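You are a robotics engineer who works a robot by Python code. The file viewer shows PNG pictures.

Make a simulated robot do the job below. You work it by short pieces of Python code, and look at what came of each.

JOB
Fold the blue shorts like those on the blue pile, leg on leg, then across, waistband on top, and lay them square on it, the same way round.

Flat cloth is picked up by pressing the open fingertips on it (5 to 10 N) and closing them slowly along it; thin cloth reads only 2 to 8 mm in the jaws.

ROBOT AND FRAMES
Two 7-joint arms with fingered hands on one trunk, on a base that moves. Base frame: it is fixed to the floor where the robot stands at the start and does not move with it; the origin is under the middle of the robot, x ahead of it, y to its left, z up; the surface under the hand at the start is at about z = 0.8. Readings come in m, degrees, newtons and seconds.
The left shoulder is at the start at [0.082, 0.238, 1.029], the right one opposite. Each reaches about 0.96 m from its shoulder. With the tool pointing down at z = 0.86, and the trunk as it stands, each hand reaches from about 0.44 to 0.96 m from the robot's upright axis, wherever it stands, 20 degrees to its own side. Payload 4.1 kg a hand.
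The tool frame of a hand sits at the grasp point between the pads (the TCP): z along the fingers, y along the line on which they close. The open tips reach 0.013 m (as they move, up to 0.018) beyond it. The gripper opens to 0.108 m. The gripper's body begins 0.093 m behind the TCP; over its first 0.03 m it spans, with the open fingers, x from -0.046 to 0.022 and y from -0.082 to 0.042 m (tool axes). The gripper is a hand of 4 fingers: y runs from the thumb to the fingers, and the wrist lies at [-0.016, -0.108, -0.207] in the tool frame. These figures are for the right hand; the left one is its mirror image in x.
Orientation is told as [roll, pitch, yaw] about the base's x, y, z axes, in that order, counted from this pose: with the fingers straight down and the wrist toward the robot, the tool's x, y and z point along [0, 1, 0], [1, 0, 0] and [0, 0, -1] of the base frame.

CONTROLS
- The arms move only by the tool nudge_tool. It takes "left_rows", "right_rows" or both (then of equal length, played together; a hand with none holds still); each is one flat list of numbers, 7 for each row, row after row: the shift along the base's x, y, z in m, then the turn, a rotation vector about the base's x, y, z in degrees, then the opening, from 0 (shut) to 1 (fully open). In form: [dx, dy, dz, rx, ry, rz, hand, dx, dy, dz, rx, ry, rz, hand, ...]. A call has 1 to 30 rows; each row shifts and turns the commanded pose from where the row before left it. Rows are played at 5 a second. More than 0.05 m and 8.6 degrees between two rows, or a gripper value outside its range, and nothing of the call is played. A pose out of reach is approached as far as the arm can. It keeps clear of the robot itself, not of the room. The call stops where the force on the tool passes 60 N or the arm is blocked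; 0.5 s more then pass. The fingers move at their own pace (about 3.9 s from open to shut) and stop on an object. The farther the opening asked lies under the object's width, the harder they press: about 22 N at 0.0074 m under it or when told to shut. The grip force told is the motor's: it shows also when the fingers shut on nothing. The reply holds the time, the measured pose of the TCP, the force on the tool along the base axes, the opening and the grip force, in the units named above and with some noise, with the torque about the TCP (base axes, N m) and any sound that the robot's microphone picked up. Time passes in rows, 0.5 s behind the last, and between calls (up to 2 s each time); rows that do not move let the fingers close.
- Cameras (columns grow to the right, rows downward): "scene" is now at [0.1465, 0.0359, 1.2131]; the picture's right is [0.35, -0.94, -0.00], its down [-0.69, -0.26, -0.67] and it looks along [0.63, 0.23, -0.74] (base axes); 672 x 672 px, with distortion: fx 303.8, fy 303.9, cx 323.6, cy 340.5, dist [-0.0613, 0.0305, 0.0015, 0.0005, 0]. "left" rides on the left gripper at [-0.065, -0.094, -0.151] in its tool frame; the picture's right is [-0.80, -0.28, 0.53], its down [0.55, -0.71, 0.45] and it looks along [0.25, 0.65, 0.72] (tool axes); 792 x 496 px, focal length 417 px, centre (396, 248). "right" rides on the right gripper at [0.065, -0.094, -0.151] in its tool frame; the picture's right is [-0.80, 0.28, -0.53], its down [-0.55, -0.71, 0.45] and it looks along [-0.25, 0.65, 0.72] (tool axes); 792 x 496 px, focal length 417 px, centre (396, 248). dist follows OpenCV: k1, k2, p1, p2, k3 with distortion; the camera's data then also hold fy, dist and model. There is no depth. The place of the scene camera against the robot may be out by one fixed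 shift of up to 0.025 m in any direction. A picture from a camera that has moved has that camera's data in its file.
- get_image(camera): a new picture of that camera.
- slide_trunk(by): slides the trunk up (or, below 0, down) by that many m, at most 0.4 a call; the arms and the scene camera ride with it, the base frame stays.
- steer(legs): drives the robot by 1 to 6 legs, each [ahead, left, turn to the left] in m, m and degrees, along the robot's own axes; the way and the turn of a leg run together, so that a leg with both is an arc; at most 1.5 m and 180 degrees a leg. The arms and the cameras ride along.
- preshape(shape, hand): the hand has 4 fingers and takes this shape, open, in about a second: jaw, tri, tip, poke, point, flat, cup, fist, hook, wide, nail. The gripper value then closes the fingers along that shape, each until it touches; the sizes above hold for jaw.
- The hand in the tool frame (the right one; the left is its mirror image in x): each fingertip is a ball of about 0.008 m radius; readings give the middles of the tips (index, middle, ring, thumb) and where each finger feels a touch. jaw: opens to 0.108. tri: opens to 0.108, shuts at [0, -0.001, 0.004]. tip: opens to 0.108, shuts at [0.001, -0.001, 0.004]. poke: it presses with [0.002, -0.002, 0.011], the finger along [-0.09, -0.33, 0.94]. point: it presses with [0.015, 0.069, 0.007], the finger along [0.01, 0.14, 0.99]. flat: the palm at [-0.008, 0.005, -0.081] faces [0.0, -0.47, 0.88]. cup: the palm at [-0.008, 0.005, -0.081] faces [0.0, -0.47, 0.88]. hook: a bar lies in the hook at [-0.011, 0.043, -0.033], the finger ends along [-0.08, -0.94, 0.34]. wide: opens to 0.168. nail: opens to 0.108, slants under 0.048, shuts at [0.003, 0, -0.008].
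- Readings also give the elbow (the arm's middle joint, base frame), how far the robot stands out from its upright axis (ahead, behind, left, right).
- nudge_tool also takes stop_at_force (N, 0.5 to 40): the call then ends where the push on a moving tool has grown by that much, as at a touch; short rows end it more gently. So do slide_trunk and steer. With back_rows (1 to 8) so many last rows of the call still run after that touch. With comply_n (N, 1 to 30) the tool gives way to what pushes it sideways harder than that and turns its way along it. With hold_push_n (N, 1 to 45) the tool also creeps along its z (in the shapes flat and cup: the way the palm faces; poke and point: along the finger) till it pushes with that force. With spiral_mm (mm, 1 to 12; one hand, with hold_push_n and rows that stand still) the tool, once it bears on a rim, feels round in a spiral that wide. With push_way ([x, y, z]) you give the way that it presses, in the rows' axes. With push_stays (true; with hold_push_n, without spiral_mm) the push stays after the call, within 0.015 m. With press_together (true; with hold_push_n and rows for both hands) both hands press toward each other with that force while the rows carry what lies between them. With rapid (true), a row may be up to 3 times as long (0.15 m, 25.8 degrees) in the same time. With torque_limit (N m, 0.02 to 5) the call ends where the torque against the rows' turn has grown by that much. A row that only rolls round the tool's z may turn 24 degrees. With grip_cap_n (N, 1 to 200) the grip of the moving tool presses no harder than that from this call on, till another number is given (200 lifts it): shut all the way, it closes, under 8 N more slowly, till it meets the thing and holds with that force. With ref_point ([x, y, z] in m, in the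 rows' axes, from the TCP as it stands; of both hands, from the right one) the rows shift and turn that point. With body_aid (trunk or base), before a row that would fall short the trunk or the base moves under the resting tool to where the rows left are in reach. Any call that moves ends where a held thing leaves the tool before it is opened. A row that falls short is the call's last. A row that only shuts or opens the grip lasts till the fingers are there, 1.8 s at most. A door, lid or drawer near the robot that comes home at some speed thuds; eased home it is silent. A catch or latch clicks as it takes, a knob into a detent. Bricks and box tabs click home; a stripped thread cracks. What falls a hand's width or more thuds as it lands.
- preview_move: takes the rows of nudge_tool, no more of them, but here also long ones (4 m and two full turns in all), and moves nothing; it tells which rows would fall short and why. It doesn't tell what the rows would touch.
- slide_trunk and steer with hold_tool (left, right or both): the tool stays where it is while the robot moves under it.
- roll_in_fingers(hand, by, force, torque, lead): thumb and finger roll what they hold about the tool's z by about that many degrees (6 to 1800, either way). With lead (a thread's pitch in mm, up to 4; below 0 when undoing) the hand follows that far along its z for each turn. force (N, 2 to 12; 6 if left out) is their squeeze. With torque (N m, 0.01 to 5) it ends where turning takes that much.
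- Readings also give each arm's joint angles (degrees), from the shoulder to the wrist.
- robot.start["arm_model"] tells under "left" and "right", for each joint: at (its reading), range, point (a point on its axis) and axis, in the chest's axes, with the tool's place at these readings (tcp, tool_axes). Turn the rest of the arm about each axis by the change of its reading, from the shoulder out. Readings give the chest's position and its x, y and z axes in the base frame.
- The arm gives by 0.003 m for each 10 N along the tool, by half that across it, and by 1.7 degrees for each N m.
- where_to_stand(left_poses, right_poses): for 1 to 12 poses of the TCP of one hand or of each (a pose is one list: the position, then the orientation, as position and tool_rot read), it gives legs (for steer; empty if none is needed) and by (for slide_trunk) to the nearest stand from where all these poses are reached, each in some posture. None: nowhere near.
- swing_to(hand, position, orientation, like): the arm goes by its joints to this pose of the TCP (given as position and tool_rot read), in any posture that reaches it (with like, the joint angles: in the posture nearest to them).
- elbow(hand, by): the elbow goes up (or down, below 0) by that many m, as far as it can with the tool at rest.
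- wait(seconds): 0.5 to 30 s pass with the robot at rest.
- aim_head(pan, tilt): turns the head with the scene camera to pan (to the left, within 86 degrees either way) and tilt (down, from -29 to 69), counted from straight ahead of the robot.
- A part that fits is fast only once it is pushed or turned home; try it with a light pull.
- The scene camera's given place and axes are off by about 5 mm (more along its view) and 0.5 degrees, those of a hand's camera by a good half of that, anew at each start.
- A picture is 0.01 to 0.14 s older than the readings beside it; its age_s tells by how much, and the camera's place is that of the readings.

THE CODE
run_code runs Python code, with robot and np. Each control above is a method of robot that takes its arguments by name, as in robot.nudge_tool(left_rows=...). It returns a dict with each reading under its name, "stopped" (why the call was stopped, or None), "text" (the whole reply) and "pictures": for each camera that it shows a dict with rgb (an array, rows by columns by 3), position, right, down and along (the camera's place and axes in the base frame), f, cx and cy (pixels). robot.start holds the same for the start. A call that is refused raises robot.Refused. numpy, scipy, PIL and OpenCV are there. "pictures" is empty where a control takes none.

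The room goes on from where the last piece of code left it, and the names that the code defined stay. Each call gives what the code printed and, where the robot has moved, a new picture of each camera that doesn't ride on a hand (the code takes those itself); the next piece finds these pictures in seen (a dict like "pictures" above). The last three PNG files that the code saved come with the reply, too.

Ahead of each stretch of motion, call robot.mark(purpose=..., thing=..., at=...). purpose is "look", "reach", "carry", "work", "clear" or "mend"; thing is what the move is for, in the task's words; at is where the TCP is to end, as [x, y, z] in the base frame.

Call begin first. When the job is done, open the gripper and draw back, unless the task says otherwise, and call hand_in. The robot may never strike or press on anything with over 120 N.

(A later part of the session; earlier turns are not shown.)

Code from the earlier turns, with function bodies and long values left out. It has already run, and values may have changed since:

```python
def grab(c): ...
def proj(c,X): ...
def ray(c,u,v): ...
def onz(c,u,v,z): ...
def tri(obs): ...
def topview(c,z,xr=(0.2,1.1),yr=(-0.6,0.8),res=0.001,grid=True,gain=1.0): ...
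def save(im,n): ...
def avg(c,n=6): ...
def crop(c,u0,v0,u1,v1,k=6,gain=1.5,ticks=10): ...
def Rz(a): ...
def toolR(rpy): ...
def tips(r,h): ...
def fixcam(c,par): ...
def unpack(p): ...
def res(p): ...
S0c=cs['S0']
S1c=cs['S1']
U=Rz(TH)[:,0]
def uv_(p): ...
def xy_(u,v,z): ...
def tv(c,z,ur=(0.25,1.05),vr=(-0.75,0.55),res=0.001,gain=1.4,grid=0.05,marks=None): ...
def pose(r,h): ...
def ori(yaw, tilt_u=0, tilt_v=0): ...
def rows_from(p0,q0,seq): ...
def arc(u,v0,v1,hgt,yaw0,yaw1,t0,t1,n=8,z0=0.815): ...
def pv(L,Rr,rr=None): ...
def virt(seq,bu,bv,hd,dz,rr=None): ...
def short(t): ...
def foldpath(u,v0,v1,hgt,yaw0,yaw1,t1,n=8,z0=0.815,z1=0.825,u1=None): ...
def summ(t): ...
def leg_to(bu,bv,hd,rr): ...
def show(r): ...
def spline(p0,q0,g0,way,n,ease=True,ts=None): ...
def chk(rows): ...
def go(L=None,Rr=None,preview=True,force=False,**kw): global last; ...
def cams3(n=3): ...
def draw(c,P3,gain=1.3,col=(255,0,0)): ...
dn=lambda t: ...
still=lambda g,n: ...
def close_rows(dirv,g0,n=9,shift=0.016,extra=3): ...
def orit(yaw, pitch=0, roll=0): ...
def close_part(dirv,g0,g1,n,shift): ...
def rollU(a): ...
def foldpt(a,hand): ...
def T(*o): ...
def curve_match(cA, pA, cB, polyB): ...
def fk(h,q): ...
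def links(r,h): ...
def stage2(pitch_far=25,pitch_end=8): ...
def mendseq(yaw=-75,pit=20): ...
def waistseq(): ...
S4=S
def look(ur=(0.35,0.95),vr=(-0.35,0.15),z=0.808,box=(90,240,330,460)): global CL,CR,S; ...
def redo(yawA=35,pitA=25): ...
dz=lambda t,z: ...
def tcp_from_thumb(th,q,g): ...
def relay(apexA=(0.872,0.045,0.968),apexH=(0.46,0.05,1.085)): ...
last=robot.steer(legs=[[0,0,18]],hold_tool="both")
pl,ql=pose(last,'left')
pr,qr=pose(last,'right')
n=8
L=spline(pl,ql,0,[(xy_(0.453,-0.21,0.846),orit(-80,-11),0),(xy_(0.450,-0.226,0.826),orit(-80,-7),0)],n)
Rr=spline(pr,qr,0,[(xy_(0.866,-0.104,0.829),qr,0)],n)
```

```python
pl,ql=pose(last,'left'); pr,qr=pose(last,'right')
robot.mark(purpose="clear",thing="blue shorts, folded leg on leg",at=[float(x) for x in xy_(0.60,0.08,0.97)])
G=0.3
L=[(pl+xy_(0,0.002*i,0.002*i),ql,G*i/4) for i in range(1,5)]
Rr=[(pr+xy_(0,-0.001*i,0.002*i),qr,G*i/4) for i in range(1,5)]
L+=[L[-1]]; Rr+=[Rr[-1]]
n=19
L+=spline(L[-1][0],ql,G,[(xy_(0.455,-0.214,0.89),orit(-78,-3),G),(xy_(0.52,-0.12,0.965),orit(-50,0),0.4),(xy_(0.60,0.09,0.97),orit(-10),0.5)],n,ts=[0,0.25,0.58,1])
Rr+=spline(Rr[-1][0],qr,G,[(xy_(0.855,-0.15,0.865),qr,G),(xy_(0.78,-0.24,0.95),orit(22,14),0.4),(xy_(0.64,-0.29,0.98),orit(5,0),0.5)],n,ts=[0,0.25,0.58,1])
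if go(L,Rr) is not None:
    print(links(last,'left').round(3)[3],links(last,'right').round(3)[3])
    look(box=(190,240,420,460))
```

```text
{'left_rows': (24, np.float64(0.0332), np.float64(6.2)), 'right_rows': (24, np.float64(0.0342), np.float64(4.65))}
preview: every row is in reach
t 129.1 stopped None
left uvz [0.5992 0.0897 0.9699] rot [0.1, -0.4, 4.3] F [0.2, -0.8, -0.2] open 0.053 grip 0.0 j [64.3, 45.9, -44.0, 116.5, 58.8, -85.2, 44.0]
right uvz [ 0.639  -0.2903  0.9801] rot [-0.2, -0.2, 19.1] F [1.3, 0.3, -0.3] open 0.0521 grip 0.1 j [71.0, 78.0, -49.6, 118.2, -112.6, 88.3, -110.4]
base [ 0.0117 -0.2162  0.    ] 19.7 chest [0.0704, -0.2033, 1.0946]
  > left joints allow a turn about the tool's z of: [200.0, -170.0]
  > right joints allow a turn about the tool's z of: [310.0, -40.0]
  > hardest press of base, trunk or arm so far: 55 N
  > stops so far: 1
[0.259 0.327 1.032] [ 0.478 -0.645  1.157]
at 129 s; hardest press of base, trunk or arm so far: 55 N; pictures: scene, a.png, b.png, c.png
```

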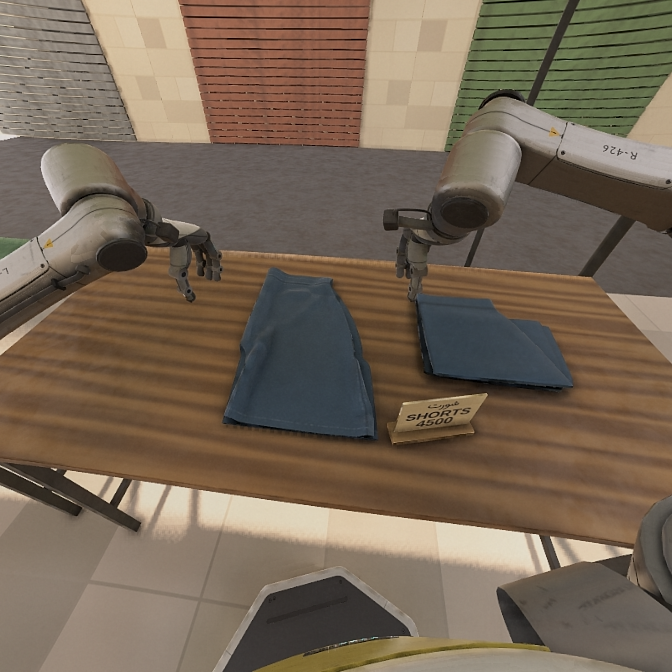

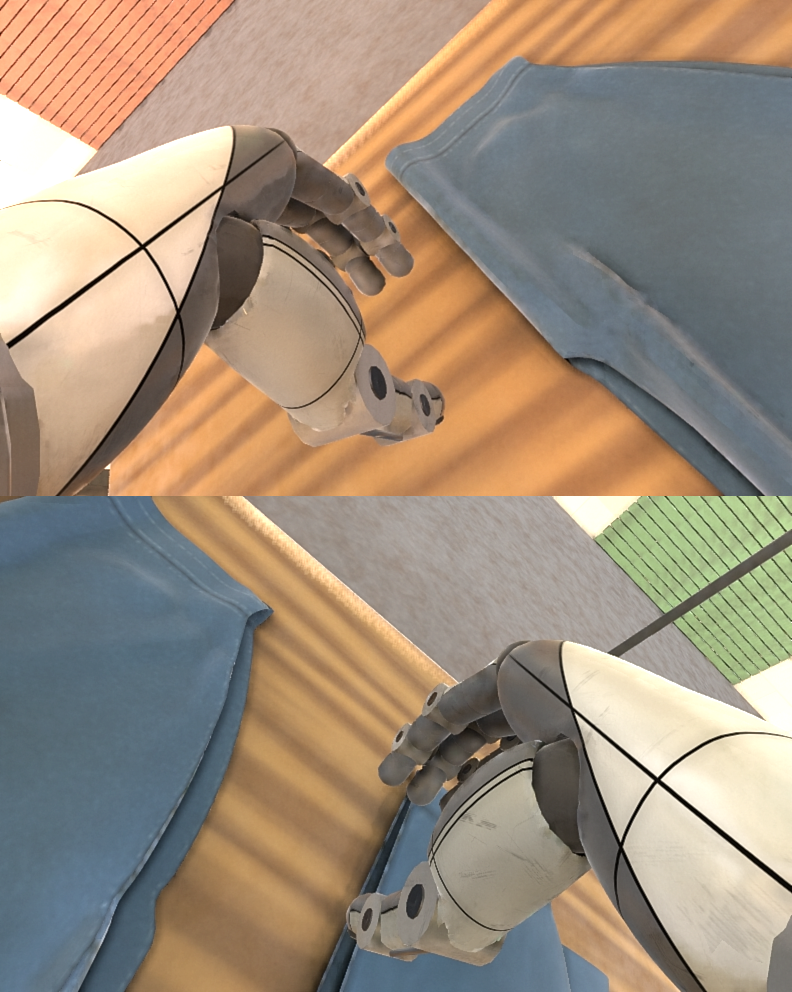

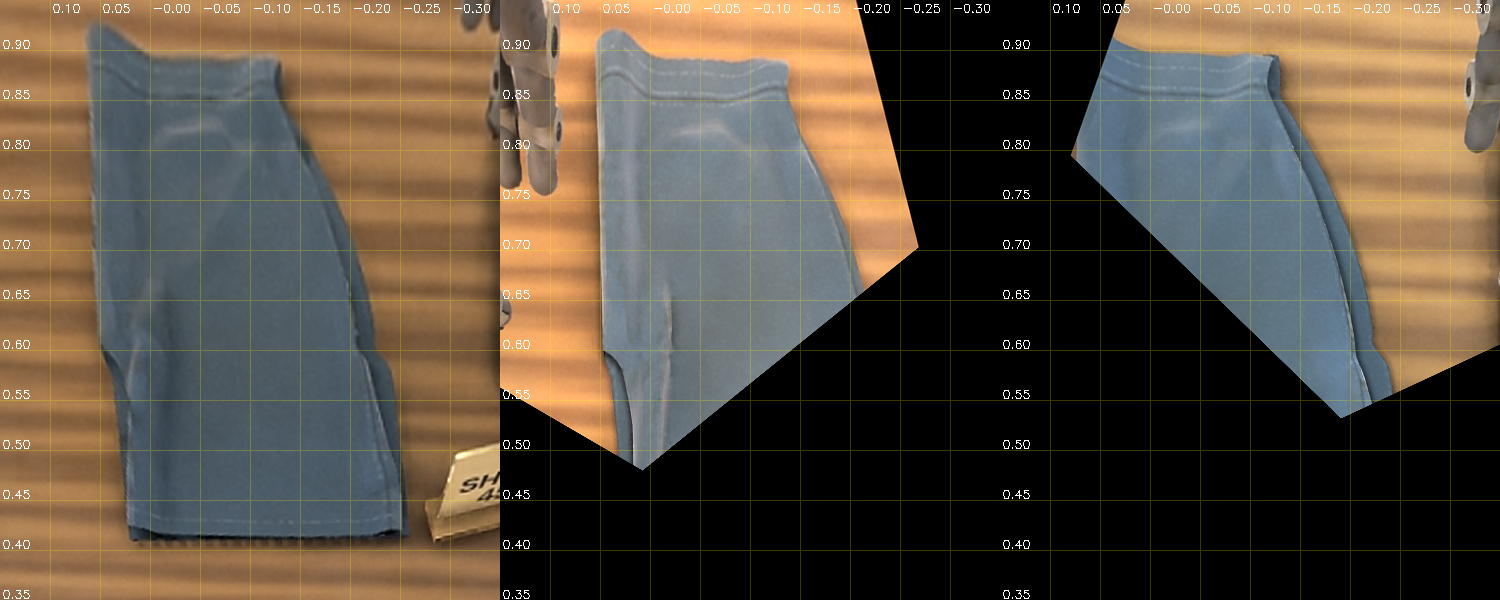

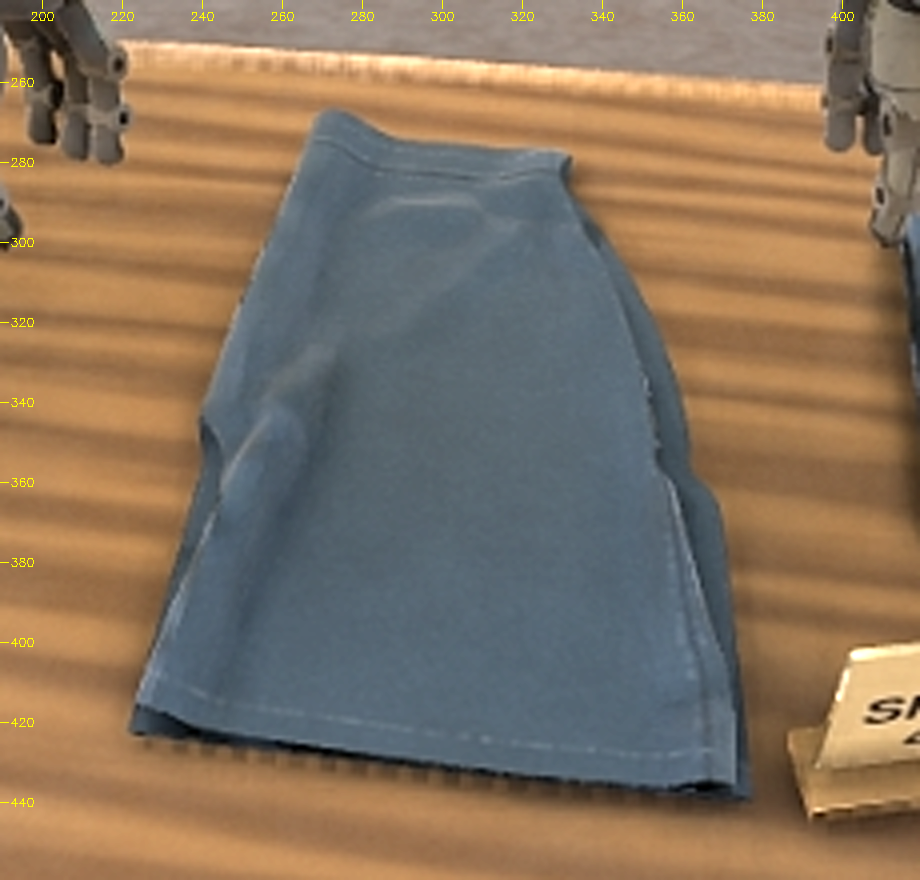

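```python
S,CL,CR=cams3(6)
S6,CL6,CR6=S,CL,CR
save(crop(S6,405,280,590,400,k=7,gain=1.8),'a.png')
save(crop(S4,305,245,485,345,k=7,gain=1.8),'b.png')
save(np.hstack([tv(c,0.807,ur=(0.52,0.76),vr=(-0.27,-0.13),res=0.0003,grid=0.02) for c in (S6,CR6)]+[tv(c,0.812,ur=(0.52,0.76),vr=(-0.04,0.09),res=0.0003,grid=0.02) for c in (CL6,)]),'c.png')
```

```text
at 129 s; hardest press of base, trunk or arm so far: 55 N; pictures: a.png, b.png, c.png
```

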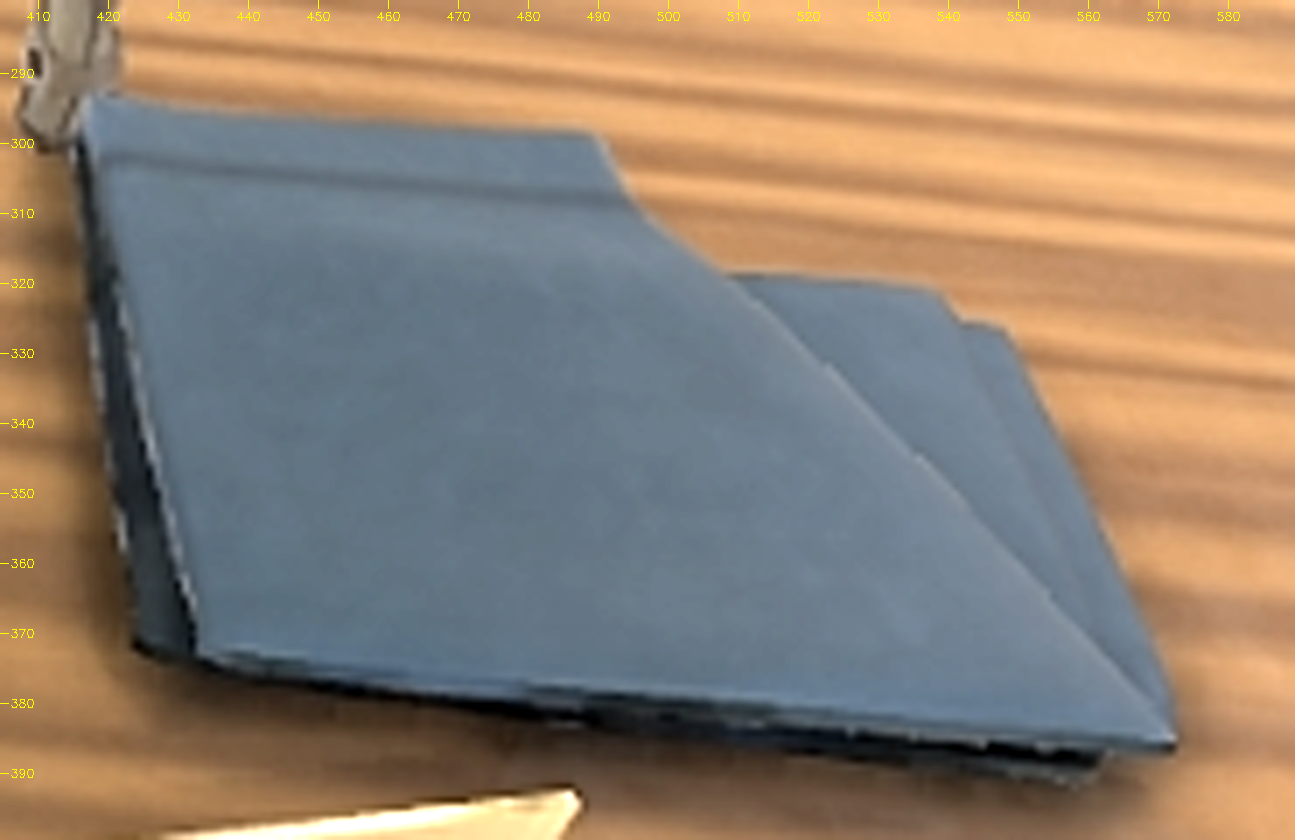

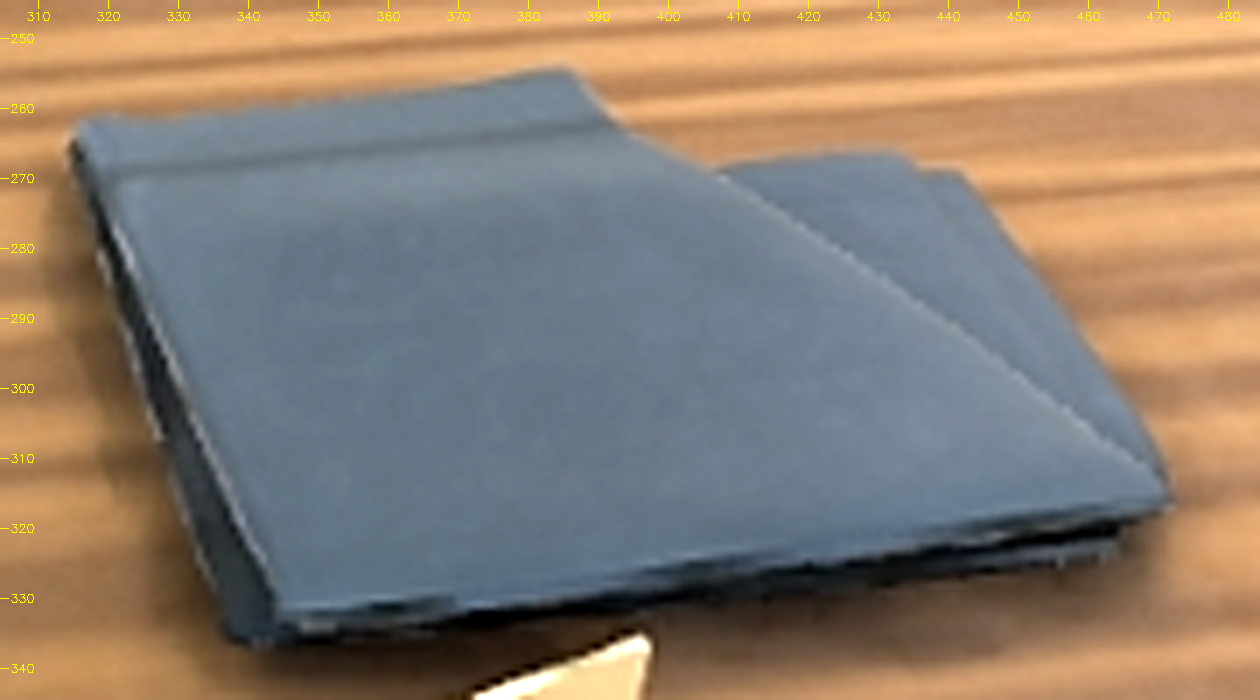

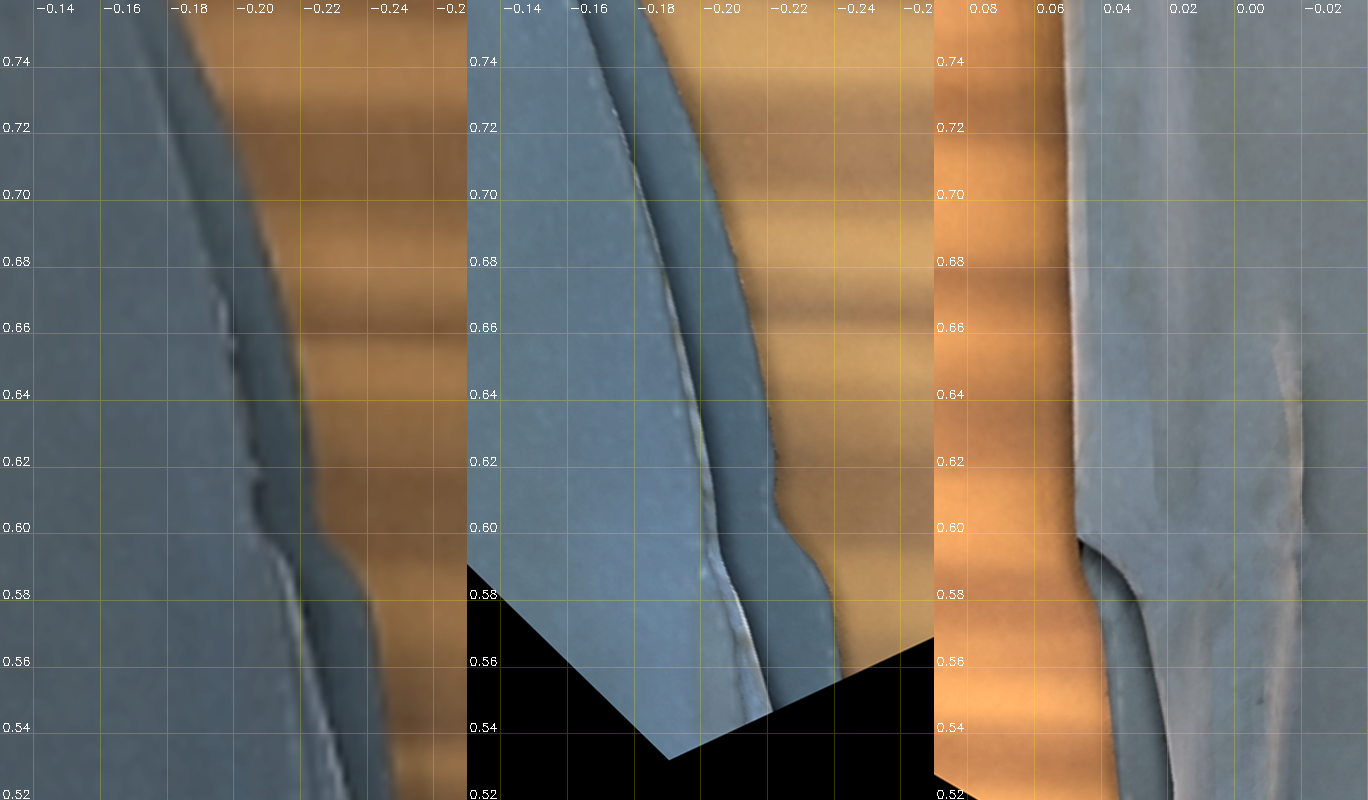

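```python
PILE={
'FL':T((S6,417,293.2),(S4,316,261.7),(S1c,305.5,247.7),(S0c,491.5,255)),
'FR':T((S6,489.5,298.5),(S4,386,254.3),(S1c,364,233.3),(S0c,570,260)),
'NL':T((S6,432.7,373),(S4,344,331.5),(S1c,358,300.5),(S0c,534.5,333)),
'NR':T((S6,572.3,385.5),(S4,472,316),(S1c,453.5,271)),
'hem':T((S6,539,321),(S4,434,266.5),(S1c,407,238),(S0c,627,281)),
'NLlow':T((S6,423.5,372),(S4,337,335.5),(S1c,350,305),(S0c,521.5,334)),
'signTR':T((S6,486.5,392.5),(S4,396.5,335.5),(S1c,416,290),(S0c,625,349.3))}
for k,v in PILE.items(): print(k,v[0],np.abs(np.array(v[1])).max())
def stage2b(dv=-0.415,pf=22,pe=8,zs=1.09):
    L=[];Rr=[]
    for u,d,z,pit in [(0.635,0,0.88,0),(0.635,0,0.815,0),(0.62,0,0.95,0),(0.66,0,1.10,8),(0.74,dv/2,1.12,16),(0.85,dv,zs,pf),(0.78,dv,1.02,20),(0.68,dv,0.93,14),(0.595,dv,0.845,pe),(0.595,dv,0.95,0)]:
        L.append((xy_(u,0.032+d,z),orit(0,pit),0)); Rr.append((xy_(u,-0.2+d,z),orit(3,pit),0))
    return L,Rr
b0=uv_(np.r_[last['robot x, y, heading'][:2],0])
for st_ in [(b0[0],b0[1],19.7,0),(b0[0],b0[1],0,0),(b0[0],b0[1],-8,0),(b0[0],-0.3,0,0),(b0[0],-0.4,0,0),(b0[0],-0.5,0,0)]:
    L,Rr=stage2b(); print(np.round(st_,2),summ(pv(virt(L,*st_),virt(Rr,*st_))))
```

```text
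FL [ 0.8328 -0.3594  0.8214] 0.3
FR [ 0.8312 -0.546   0.8245] 0.2
NL [ 0.5644 -0.3652  0.8253] 1.3
NR [ 0.5648 -0.6399  0.8238] 0.6
hem [ 0.7757 -0.6597  0.8103] 1.0
NLlow [ 0.5779 -0.3541  0.8066] 0.5
signTR [ 0.4665 -0.4205  0.901 ] 0.6
[ 1.00e-02 -2.20e-01  1.97e+01  0.00e+00] l[6,7,8] the arm would meet the robot's body 0.11
[ 0.01 -0.22  0.    0.  ] every row is in reach
[ 0.01 -0.22 -8.    0.  ] every row is in reach
[ 0.01 -0.3   0.    0.  ] every row is in reach
[ 0.01 -0.4   0.    0.  ] every row is in reach
[ 0.01 -0.5   0.    0.  ] r[4] the arm would meet the robot's body 0.078
at 129 s; hardest press of base, trunk or arm so far: 55 N; pictures: scene
```

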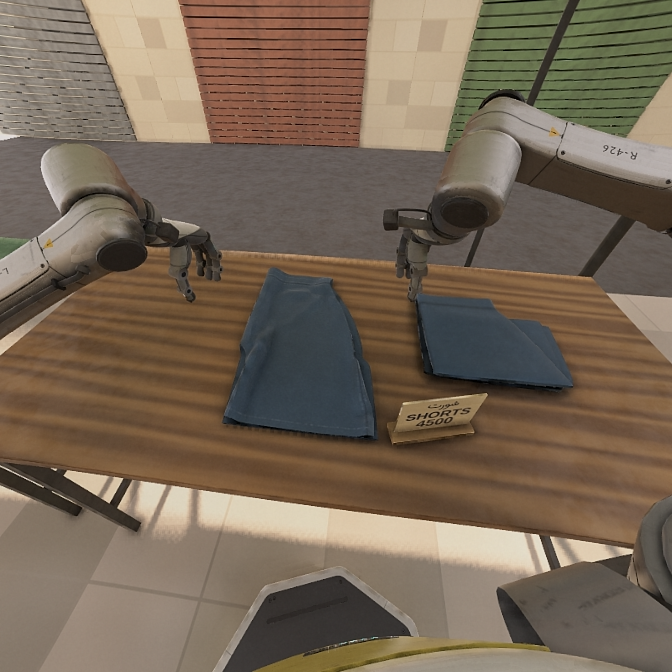

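```python
pl,ql=pose(last,'left'); pr,qr=pose(last,'right')
G2=0.048/0.108
qL2=orit(0,1.0,0); qR2=orit(2.6,1.0,8)
print(qR2.apply([0,-0.01,0]))
robot.mark(purpose="reach",thing="blue shorts, both ends of the cross-fold line",at=[float(x) for x in xy_(0.626,0.029,0.817)])
n=9
L=spline(pl,ql,0.5,[(xy_(0.62,0.04,0.90),orit(-3,1),G2),(xy_(0.626,0.029,0.845),qL2,G2)],n)
Rr=spline(pr,qr,0.5,[(xy_(0.628,-0.215,0.90),orit(3,1,6),G2),(xy_(0.626,-0.1985,0.84),qR2,G2)],n)
go(L,Rr)
print(links(last,'left').round(3)[3],links(last,'right').round(3)[3])
S,CL,CR=cams3(4)
tl=tips(last,'left'); tr=tips(last,'right'); print(uv_(tl).round(4)); print(uv_(tr).round(4))
save(np.vstack([draw(CL,dz(tl,0.812)),draw(CR,dz(tr,0.806))]),'a.png')
save(np.hstack([tv(CL,0.812,ur=(0.52,0.76),vr=(-0.04,0.09),res=0.0003,grid=0.02,marks=[[p] for p in uv_(tl)]),tv(CR,0.806,ur=(0.52,0.76),vr=(-0.27,-0.13),res=0.0003,grid=0.02,marks=[[p] for p in uv_(tr)])]),'b.png')
```

```text
[ 0.00290197 -0.00946796 -0.00139152]
{'left_rows': (9, np.float64(0.0197), np.float64(1.63)), 'right_rows': (9, np.float64(0.0237), np.float64(1.43))}
preview: every row is in reach
t 131.4 stopped None
left uvz [0.6262 0.0279 0.8447] rot [0.0, -0.8, 14.5] F [-0.7, 1.0, -0.5] open 0.049 grip 0.0 j [57.4, 33.7, -55.7, 111.0, 36.5, -83.7, 57.8]
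right uvz [ 0.6262 -0.1979  0.8392] rot [8.1, -0.8, 17.3] F [1.0, -0.2, 0.0] open 0.0482 grip 0.1 j [61.5, 62.3, -56.9, 119.1, -132.6, 82.8, -92.2]
base [ 0.0117 -0.2162  0.    ] 19.7 chest [0.0708, -0.2034, 1.0946]
  > left joints allow a turn about the tool's z of: [210.0, -120.0]
  > right joints allow a turn about the tool's z of: [290.0, -50.0]
  > hardest press of base, trunk or arm so far: 55 N
  > stops so far: 1
[0.281 0.271 0.951] [ 0.518 -0.584  1.062]
[[0.6583 0.0194 0.8411]
 [0.659  0.0371 0.8416]
 [0.6591 0.0557 0.8442]
 [0.5936 0.0307 0.8415]]
[[ 0.6582 -0.1872  0.8367]
 [ 0.6593 -0.2061  0.835 ]
 [ 0.6602 -0.2222  0.8359]
 [ 0.5947 -0.2016  0.835 ]]
at 131 s; hardest press of base, trunk or arm so far: 55 N; pictures: scene, a.png, b.png
```

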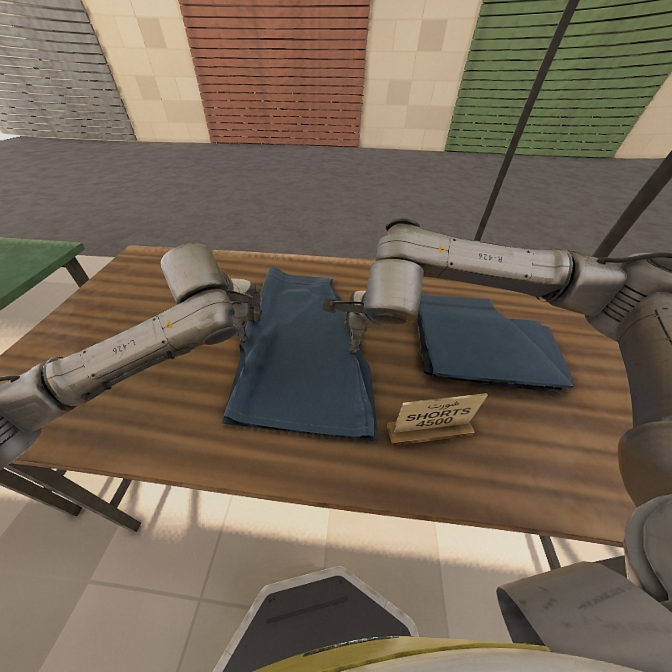

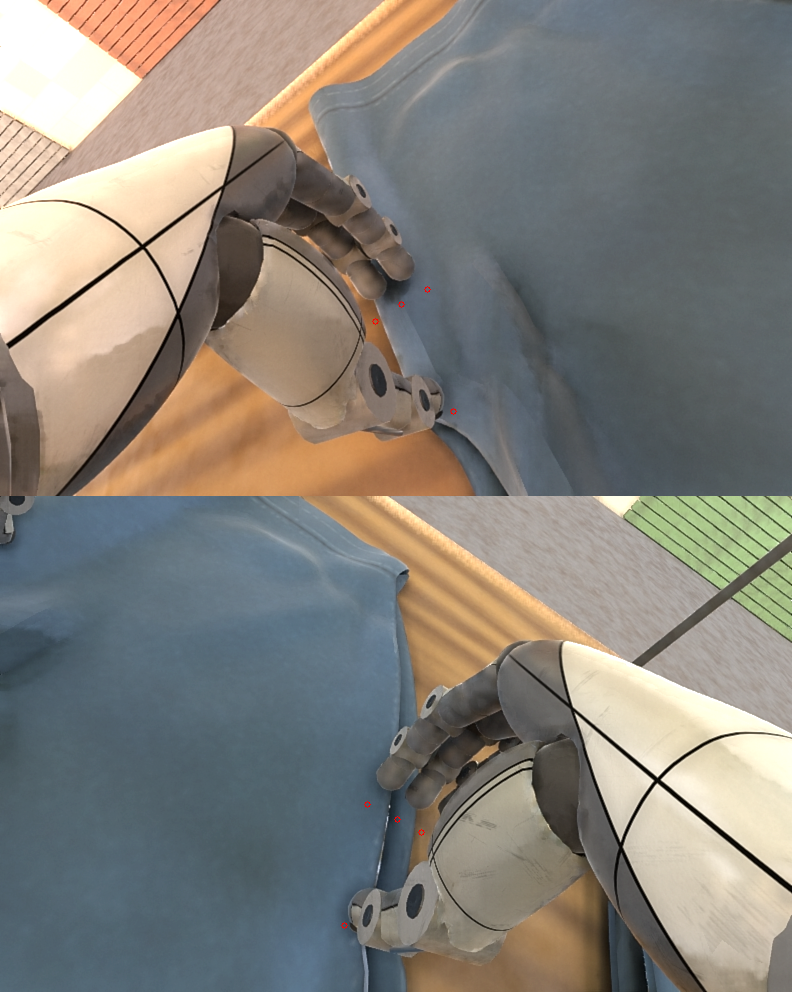

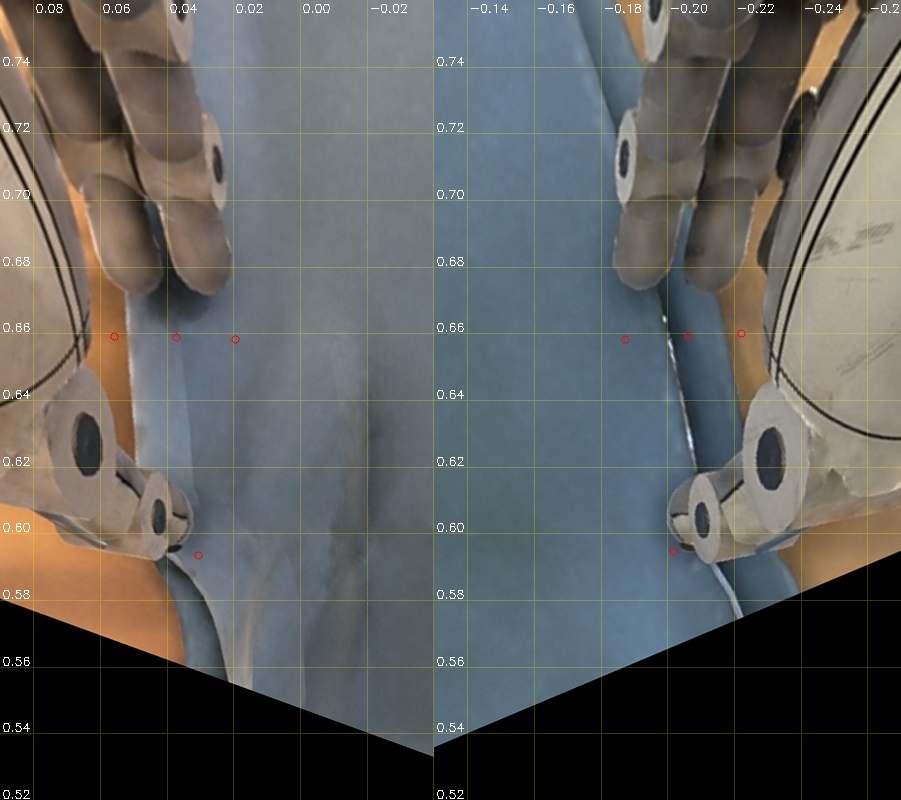

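```python
pl,ql=pose(last,'left'); pr,qr=pose(last,'right')
n=5
L=spline(pl,ql,G2,[(xy_(0.626,0.029,0.819),qL2,G2)],n)
Rr=spline(pr,qr,G2,[(xy_(0.626,-0.2003,0.818),qR2,G2)],n)
go(L,Rr,stop_at_force=7)
last=robot.nudge_tool(left_rows=still(G2,7),right_rows=still(G2,7),hold_push_n=8); show(last)
print(links(last,'left').round(3)[3],links(last,'right').round(3)[3])
tl=tips(last,'left'); tr=tips(last,'right'); print(uv_(tl).round(4)); print(uv_(tr).round(4))
S,CL,CR=cams3(3)
save(np.hstack([crop(CL,320,210,540,470,k=3,gain=1.6,ticks=20),crop(CR,260,210,480,470,k=3,gain=1.6,ticks=20)]),'a.png')
```

```text
{'left_rows': (5, np.float64(0.0065), np.float64(0.07)), 'right_rows': (5, np.float64(0.0054), np.float64(0.12))}
preview: every row is in reach
t 133.5 stopped None
left uvz [0.6262 0.0302 0.8194] rot [0.0, -0.9, 14.4] F [-0.2, -1.0, 2.0] open 0.049 grip 0.0 j [55.2, 33.3, -56.9, 109.7, 34.1, -81.3, 57.4]
right uvz [ 0.6266 -0.2008  0.8185] rot [8.1, -0.9, 16.8] F [-0.2, -0.2, 0.5] open 0.048 grip 0.0 j [59.7, 61.8, -58.0, 118.8, -135.1, 81.6, -91.2]
base [ 0.0117 -0.2162  0.    ] 19.7 chest [0.0704, -0.2034, 1.0946]
  > left joints allow a turn about the tool's z of: [210.0, -110.0]
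  > right joints allow a turn about the tool's z of: [290.0, -50.0]
  > hardest press of base, trunk or arm so far: 55 N
  > stops so far: 1
t 135.4 stopped None
left uvz [0.6261 0.0296 0.8162] rot [0.0, -1.0, 14.4] F [0.1, -0.7, 7.8] open 0.0479 grip 0.1 j [54.9, 33.1, -57.1, 109.3, 33.6, -80.8, 57.3]
right uvz [ 0.6269 -0.2002  0.8163] rot [8.2, -0.5, 16.9] F [0.5, -1.3, 8.0] open 0.0478 grip 0.0 j [59.5, 61.6, -58.1, 118.1, -134.9, 81.1, -91.6]
base [ 0.0117 -0.2162  0.    ] 19.7 chest [0.0691, -0.2042, 1.0946]
  > left_mean force: [0.05, -0.41, 5.42]
  > right_mean force: [0.46, -1.72, 6.77]
  > left joints allow a turn about the tool's z of: [210.0, -110.0]
  > right joints allow a turn about the tool's z of: [290.0, -50.0]
  > hardest press of base, trunk or arm so far: 55 N
  > stops so far: 1
[0.271 0.269 0.935] [ 0.514 -0.585  1.05 ]
[[0.6587 0.0208 0.8119]
 [0.6588 0.04   0.8119]
 [0.6591 0.0573 0.8158]
 [0.5941 0.0328 0.8127]]
[[ 0.6592 -0.1891  0.8136]
 [ 0.6598 -0.2087  0.8119]
 [ 0.6606 -0.2247  0.8127]
 [ 0.5953 -0.2037  0.8123]]
at 135 s; hardest press of base, trunk or arm so far: 55 N; pictures: scene, a.png
```

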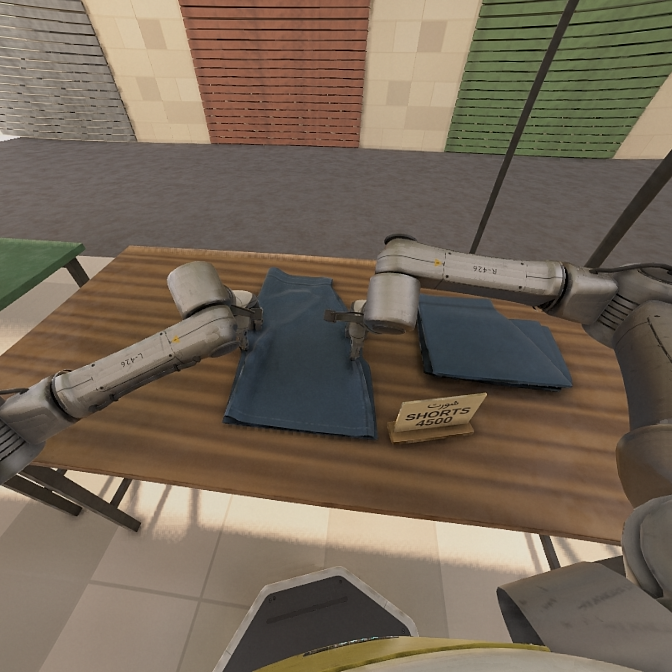

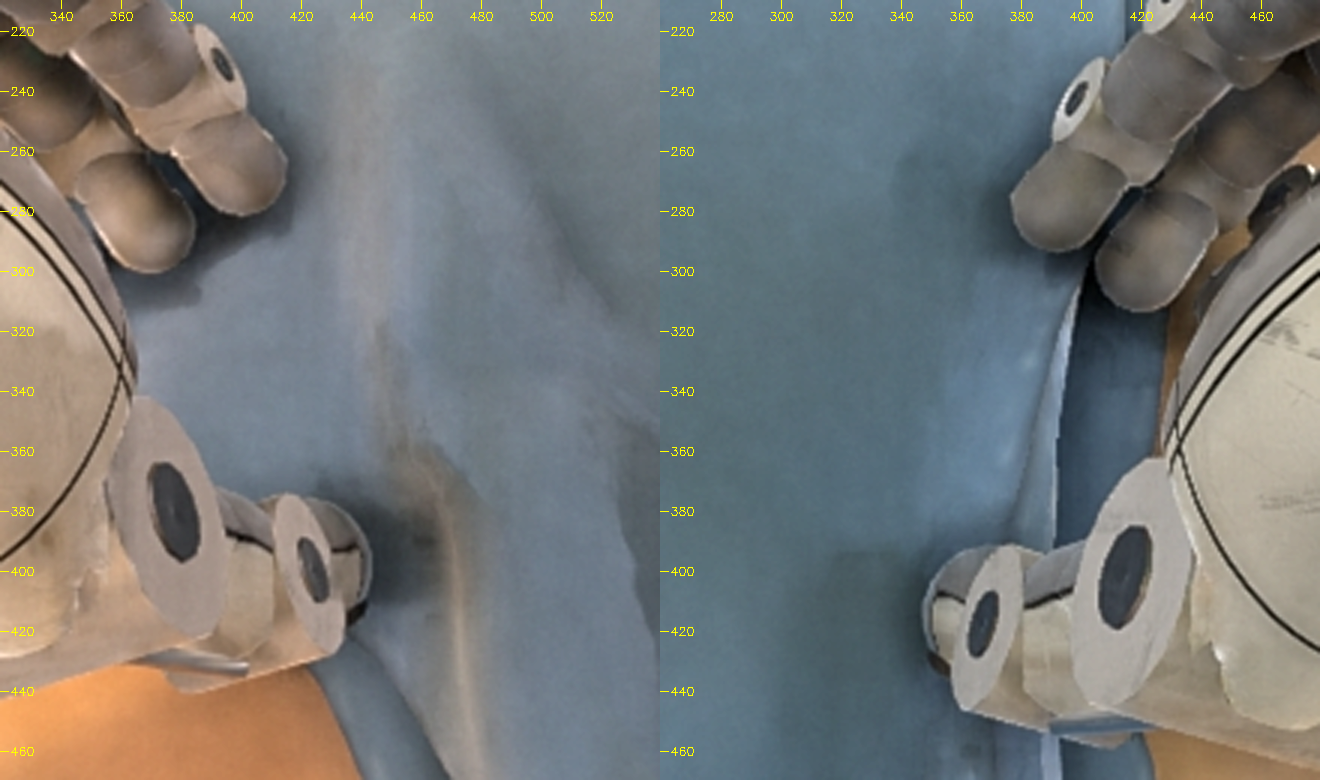

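```python
def rv(a,b): return np.degrees((b*a.inv()).as_rotvec())
qR3=orit(2.6,-0.9,9.5); qL3=orit(0,1.4,0)
rowsR=[float(x) for x in list([0,0,0])+list(rv(qR2,qR3)/2)+[G2]]*2+still(G2,2)
rowsL=[float(x) for x in list([0,0,0])+list(rv(qL2,qL3)/2)+[G2]]*2+still(G2,2)
last=robot.nudge_tool(left_rows=rowsL,right_rows=rowsR,hold_push_n=9); show(last)
tl=tips(last,'left'); tr=tips(last,'right'); print(uv_(tl).round(4)); print(uv_(tr).round(4))
dU=-U
last=robot.nudge_tool(left_rows=close_part(dU,G2,0.25,5,0.0105),right_rows=close_part(dU,G2,0.25,5,0.0105),hold_push_n=9); show(last)
tl=tips(last,'left'); tr=tips(last,'right'); print(uv_(tl).round(4)); print(uv_(tr).round(4))
S,CL,CR=cams3(3)
save(np.hstack([crop(CL,320,210,540,470,k=3,gain=1.6,ticks=20),crop(CR,260,210,480,470,k=3,gain=1.6,ticks=20)]),'a.png')
save(crop(S,190,240,420,460,k=4,gain=1.7,ticks=20),'b.png')
```

```text
t 136.7 stopped None
left uvz [0.626  0.0297 0.8159] rot [0.1, -1.4, 14.3] F [0.2, -0.4, 7.9] open 0.049 grip 0.0 j [54.7, 33.2, -57.1, 109.4, 33.2, -80.5, 57.3]
right uvz [ 0.6272 -0.2002  0.8156] rot [9.4, 0.5, 16.8] F [1.7, -2.1, 8.6] open 0.0485 grip 0.1 j [58.9, 62.1, -57.6, 117.5, -133.7, 79.5, -91.9]
base [ 0.0117 -0.2162  0.    ] 19.7 chest [0.069, -0.2043, 1.0947]
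  > left_mean force: [0.15, -0.27, 7.96]
  > right_mean force: [1.32, -1.89, 7.4]
  > left joints allow a turn about the tool's z of: [210.0, -110.0]
  > right joints allow a turn about the tool's z of: [290.0, -50.0]
  > hardest press of base, trunk or arm so far: 55 N
  > stops so far: 1
[[0.6577 0.0209 0.8129]
 [0.6581 0.0384 0.813 ]
 [0.659  0.0574 0.8158]
 [0.594  0.033  0.8122]]
[[ 0.657  -0.1897  0.8126]
 [ 0.659  -0.2086  0.8104]
 [ 0.6608 -0.2247  0.8109]
 [ 0.5956 -0.2035  0.8121]]
t 138.2 stopped None
left uvz [0.6176 0.0295 0.8144] rot [0.0, -1.9, 14.3] F [2.6, 0.2, 10.4] open 0.0229 grip 2.5 j [53.6, 33.8, -57.2, 111.4, 32.1, -80.9, 58.0]
right uvz [ 0.6181 -0.1995  0.8142] rot [9.5, 0.3, 16.9] F [4.5, -0.5, 10.0] open 0.0214 grip 2.9 j [58.7, 62.0, -57.8, 119.3, -134.5, 80.5, -90.5]
base [ 0.0118 -0.2162  0.    ] 19.7 chest [0.0694, -0.2042, 1.0948]
  > left joints allow a turn about the tool's z of: [220.0, -50.0]
  > right joints allow a turn about the tool's z of: [290.0, -50.0]
  > hardest press of base, trunk or arm so far: 55 N
  > stops so far: 1
[[0.6326 0.0213 0.8123]
 [0.6366 0.0392 0.8117]
 [0.6323 0.0564 0.8141]
 [0.6076 0.0289 0.8129]]
[[ 0.6323 -0.1902  0.8106]
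 [ 0.6366 -0.2072  0.8091]
 [ 0.6336 -0.226   0.8098]
 [ 0.6068 -0.1992  0.8136]]
at 139 s; hardest press of base, trunk or arm so far: 55 N; pictures: scene, a.png, b.png
```

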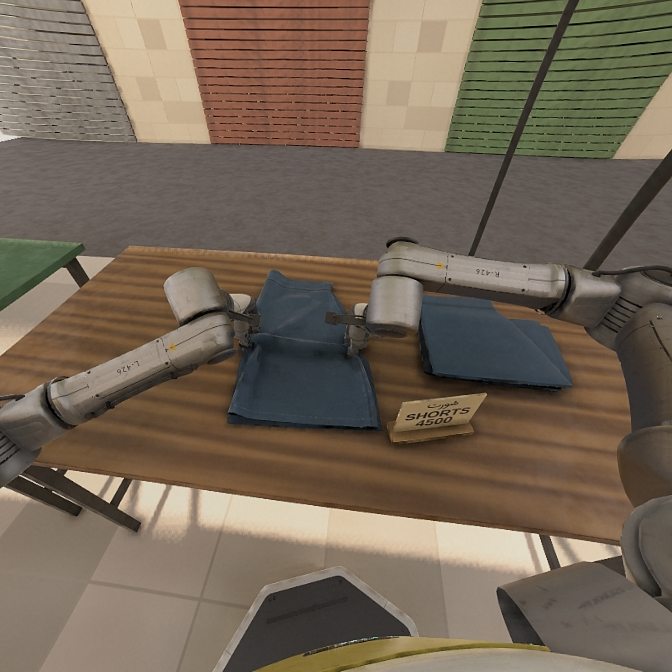

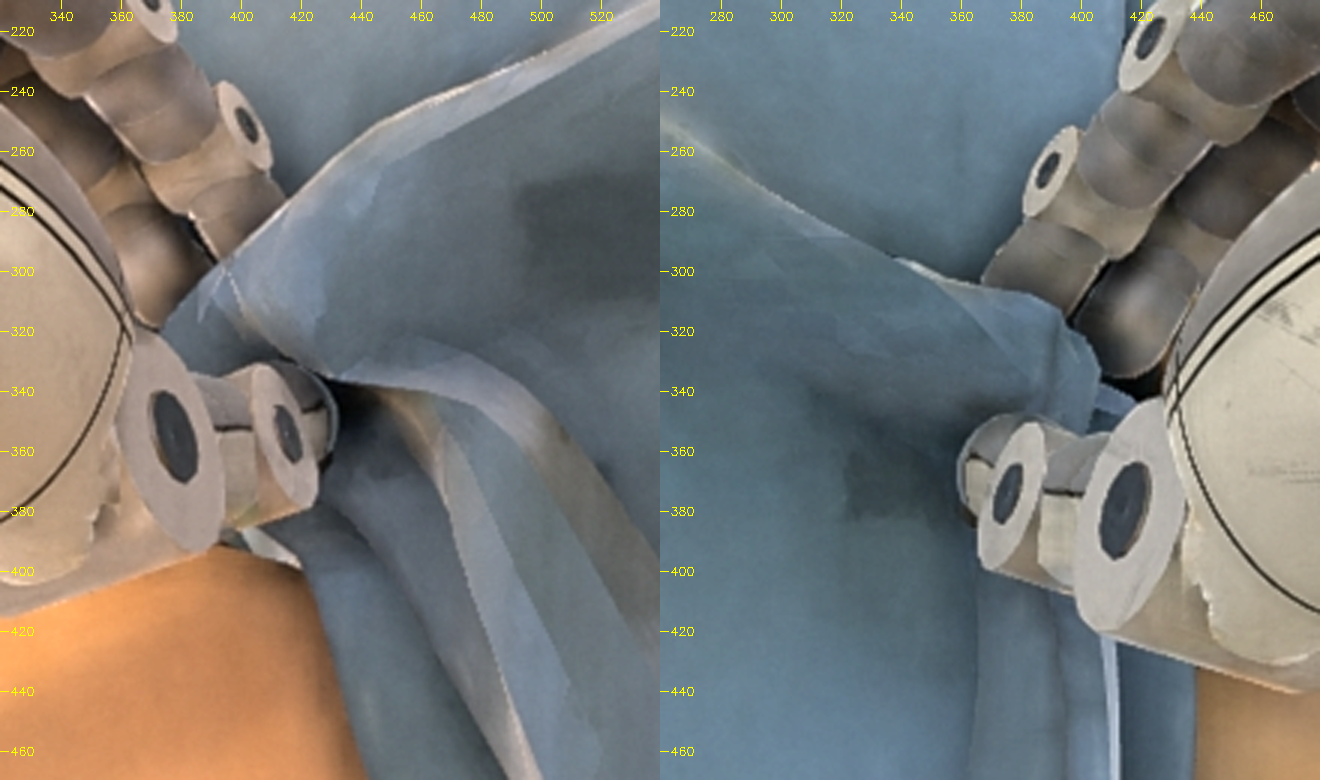

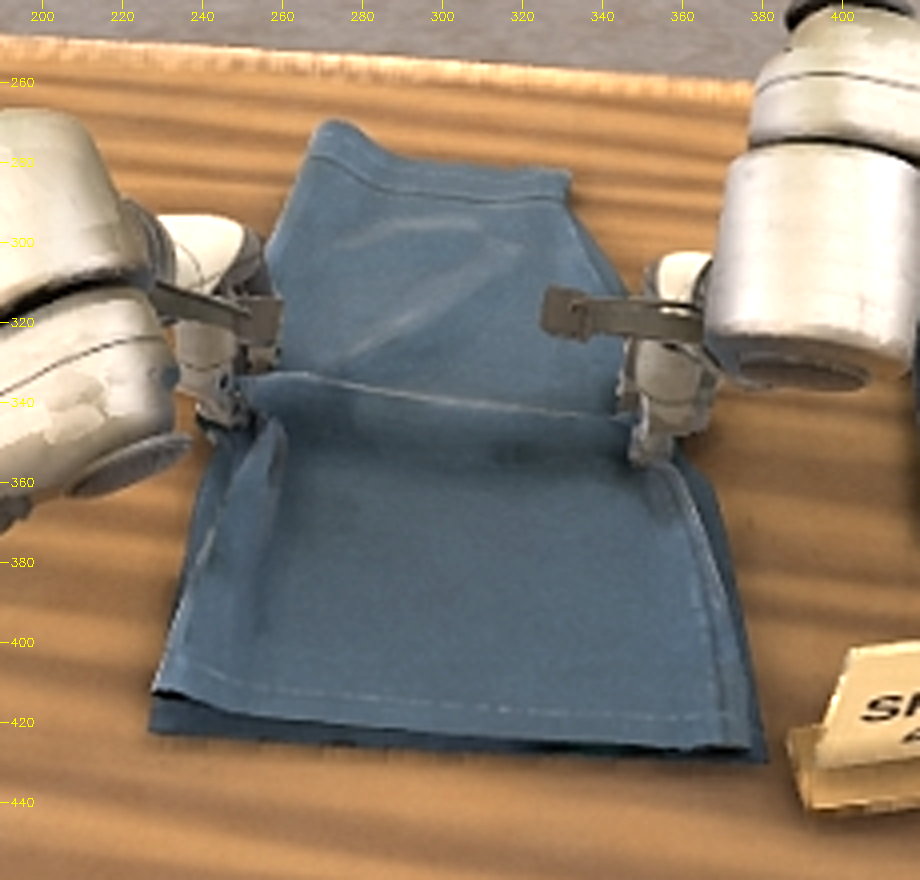

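```python
last=robot.nudge_tool(left_rows=close_part(dU,0.25,0.0,4,0.005)+still(0,3),right_rows=close_part(dU,0.25,0.0,4,0.005)+still(0,3),hold_push_n=7); show(last)
tl=tips(last,'left'); tr=tips(last,'right'); print(uv_(tl).round(4)); print(uv_(tr).round(4))
if last['stopped'] is None and last['left_finger_force']>10 and last['right_finger_force']>10:
    robot.mark(purpose="work",thing="fold the blue shorts across",at=[float(x) for x in xy_(0.63,0.029,1.10)])
    pl,ql=pose(last,'left'); pr,qr=pose(last,'right')
    n=7
    L=spline(pl,ql,0,[(pl+xy_(0.002,0.002,0.055),ql,0)],n)
    Rr=spline(pr,qr,0,[(pr+xy_(0.002,-0.002,0.055),orit(1,0,4),0)],n)
    go(L,Rr)
S,CL,CR=cams3(3)
save(np.vstack([draw(CL,[]),draw(CR,[])]),'a.png')
save(crop(S,190,240,420,460,k=4,gain=1.7,ticks=20),'b.png')
```

```text
t 140.5 stopped None
left uvz [0.6118 0.0297 0.8165] rot [0.0, -1.7, 14.3] F [2.0, 0.2, 7.4] open 0.0098 grip 22.4 j [53.4, 34.2, -57.0, 112.6, 32.2, -81.7, 58.3]
right uvz [ 0.6126 -0.1995  0.815 ] rot [9.6, 0.4, 16.9] F [2.6, 0.7, 9.1] open 0.0098 grip 21.6 j [58.6, 62.1, -57.7, 120.2, -134.5, 81.0, -89.9]
base [ 0.0118 -0.2162  0.    ] 19.7 chest [0.0694, -0.204, 1.0947]
  > left_mean force: [2.06, 0.18, 7.92]
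  > right_mean force: [2.42, 0.12, 7.27]
  > left joints allow a turn about the tool's z of: [220.0, -50.0]
  > right joints allow a turn about the tool's z of: [290.0, -50.0]
  > hardest press of base, trunk or arm so far: 55 N
  > stops so far: 1
[[0.624  0.0201 0.8134]
 [0.6258 0.0394 0.8128]
 [0.6189 0.0568 0.8162]
 [0.6083 0.0277 0.8162]]
[[ 0.6242 -0.1902  0.8113]
 [ 0.6257 -0.2084  0.8097]
 [ 0.6225 -0.2257  0.8104]
 [ 0.6055 -0.1968  0.8151]]
{'left_rows': (7, np.float64(0.01), np.float64(0.0)), 'right_rows': (7, np.float64(0.01), np.float64(1.06))}
preview: every row is in reach
t 142.5 stopped None
left uvz [0.6128 0.0312 0.868 ] rot [0.0, -1.3, 14.3] F [0.3, -2.5, -0.1] open 0.0047 grip 21.9 j [57.6, 35.1, -53.4, 114.9, 37.8, -86.7, 58.0]
right uvz [ 0.6135 -0.2017  0.8658] rot [4.1, 0.4, 15.2] F [0.3, 0.6, -2.6] open 0.0042 grip 21.6 j [66.0, 61.3, -56.9, 120.0, -128.4, 90.9, -91.3]
base [ 0.0117 -0.2162  0.    ] 19.7 chest [0.0706, -0.2032, 1.0945]
  > left joints allow a turn about the tool's z of: [220.0, -110.0]
  > right joints allow a turn about the tool's z of: [290.0, -60.0]
  > hardest press of base, trunk or arm so far: 55 N
  > stops so far: 1
at 143 s; hardest press of base, trunk or arm so far: 55 N; pictures: scene, a.png, b.png
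```

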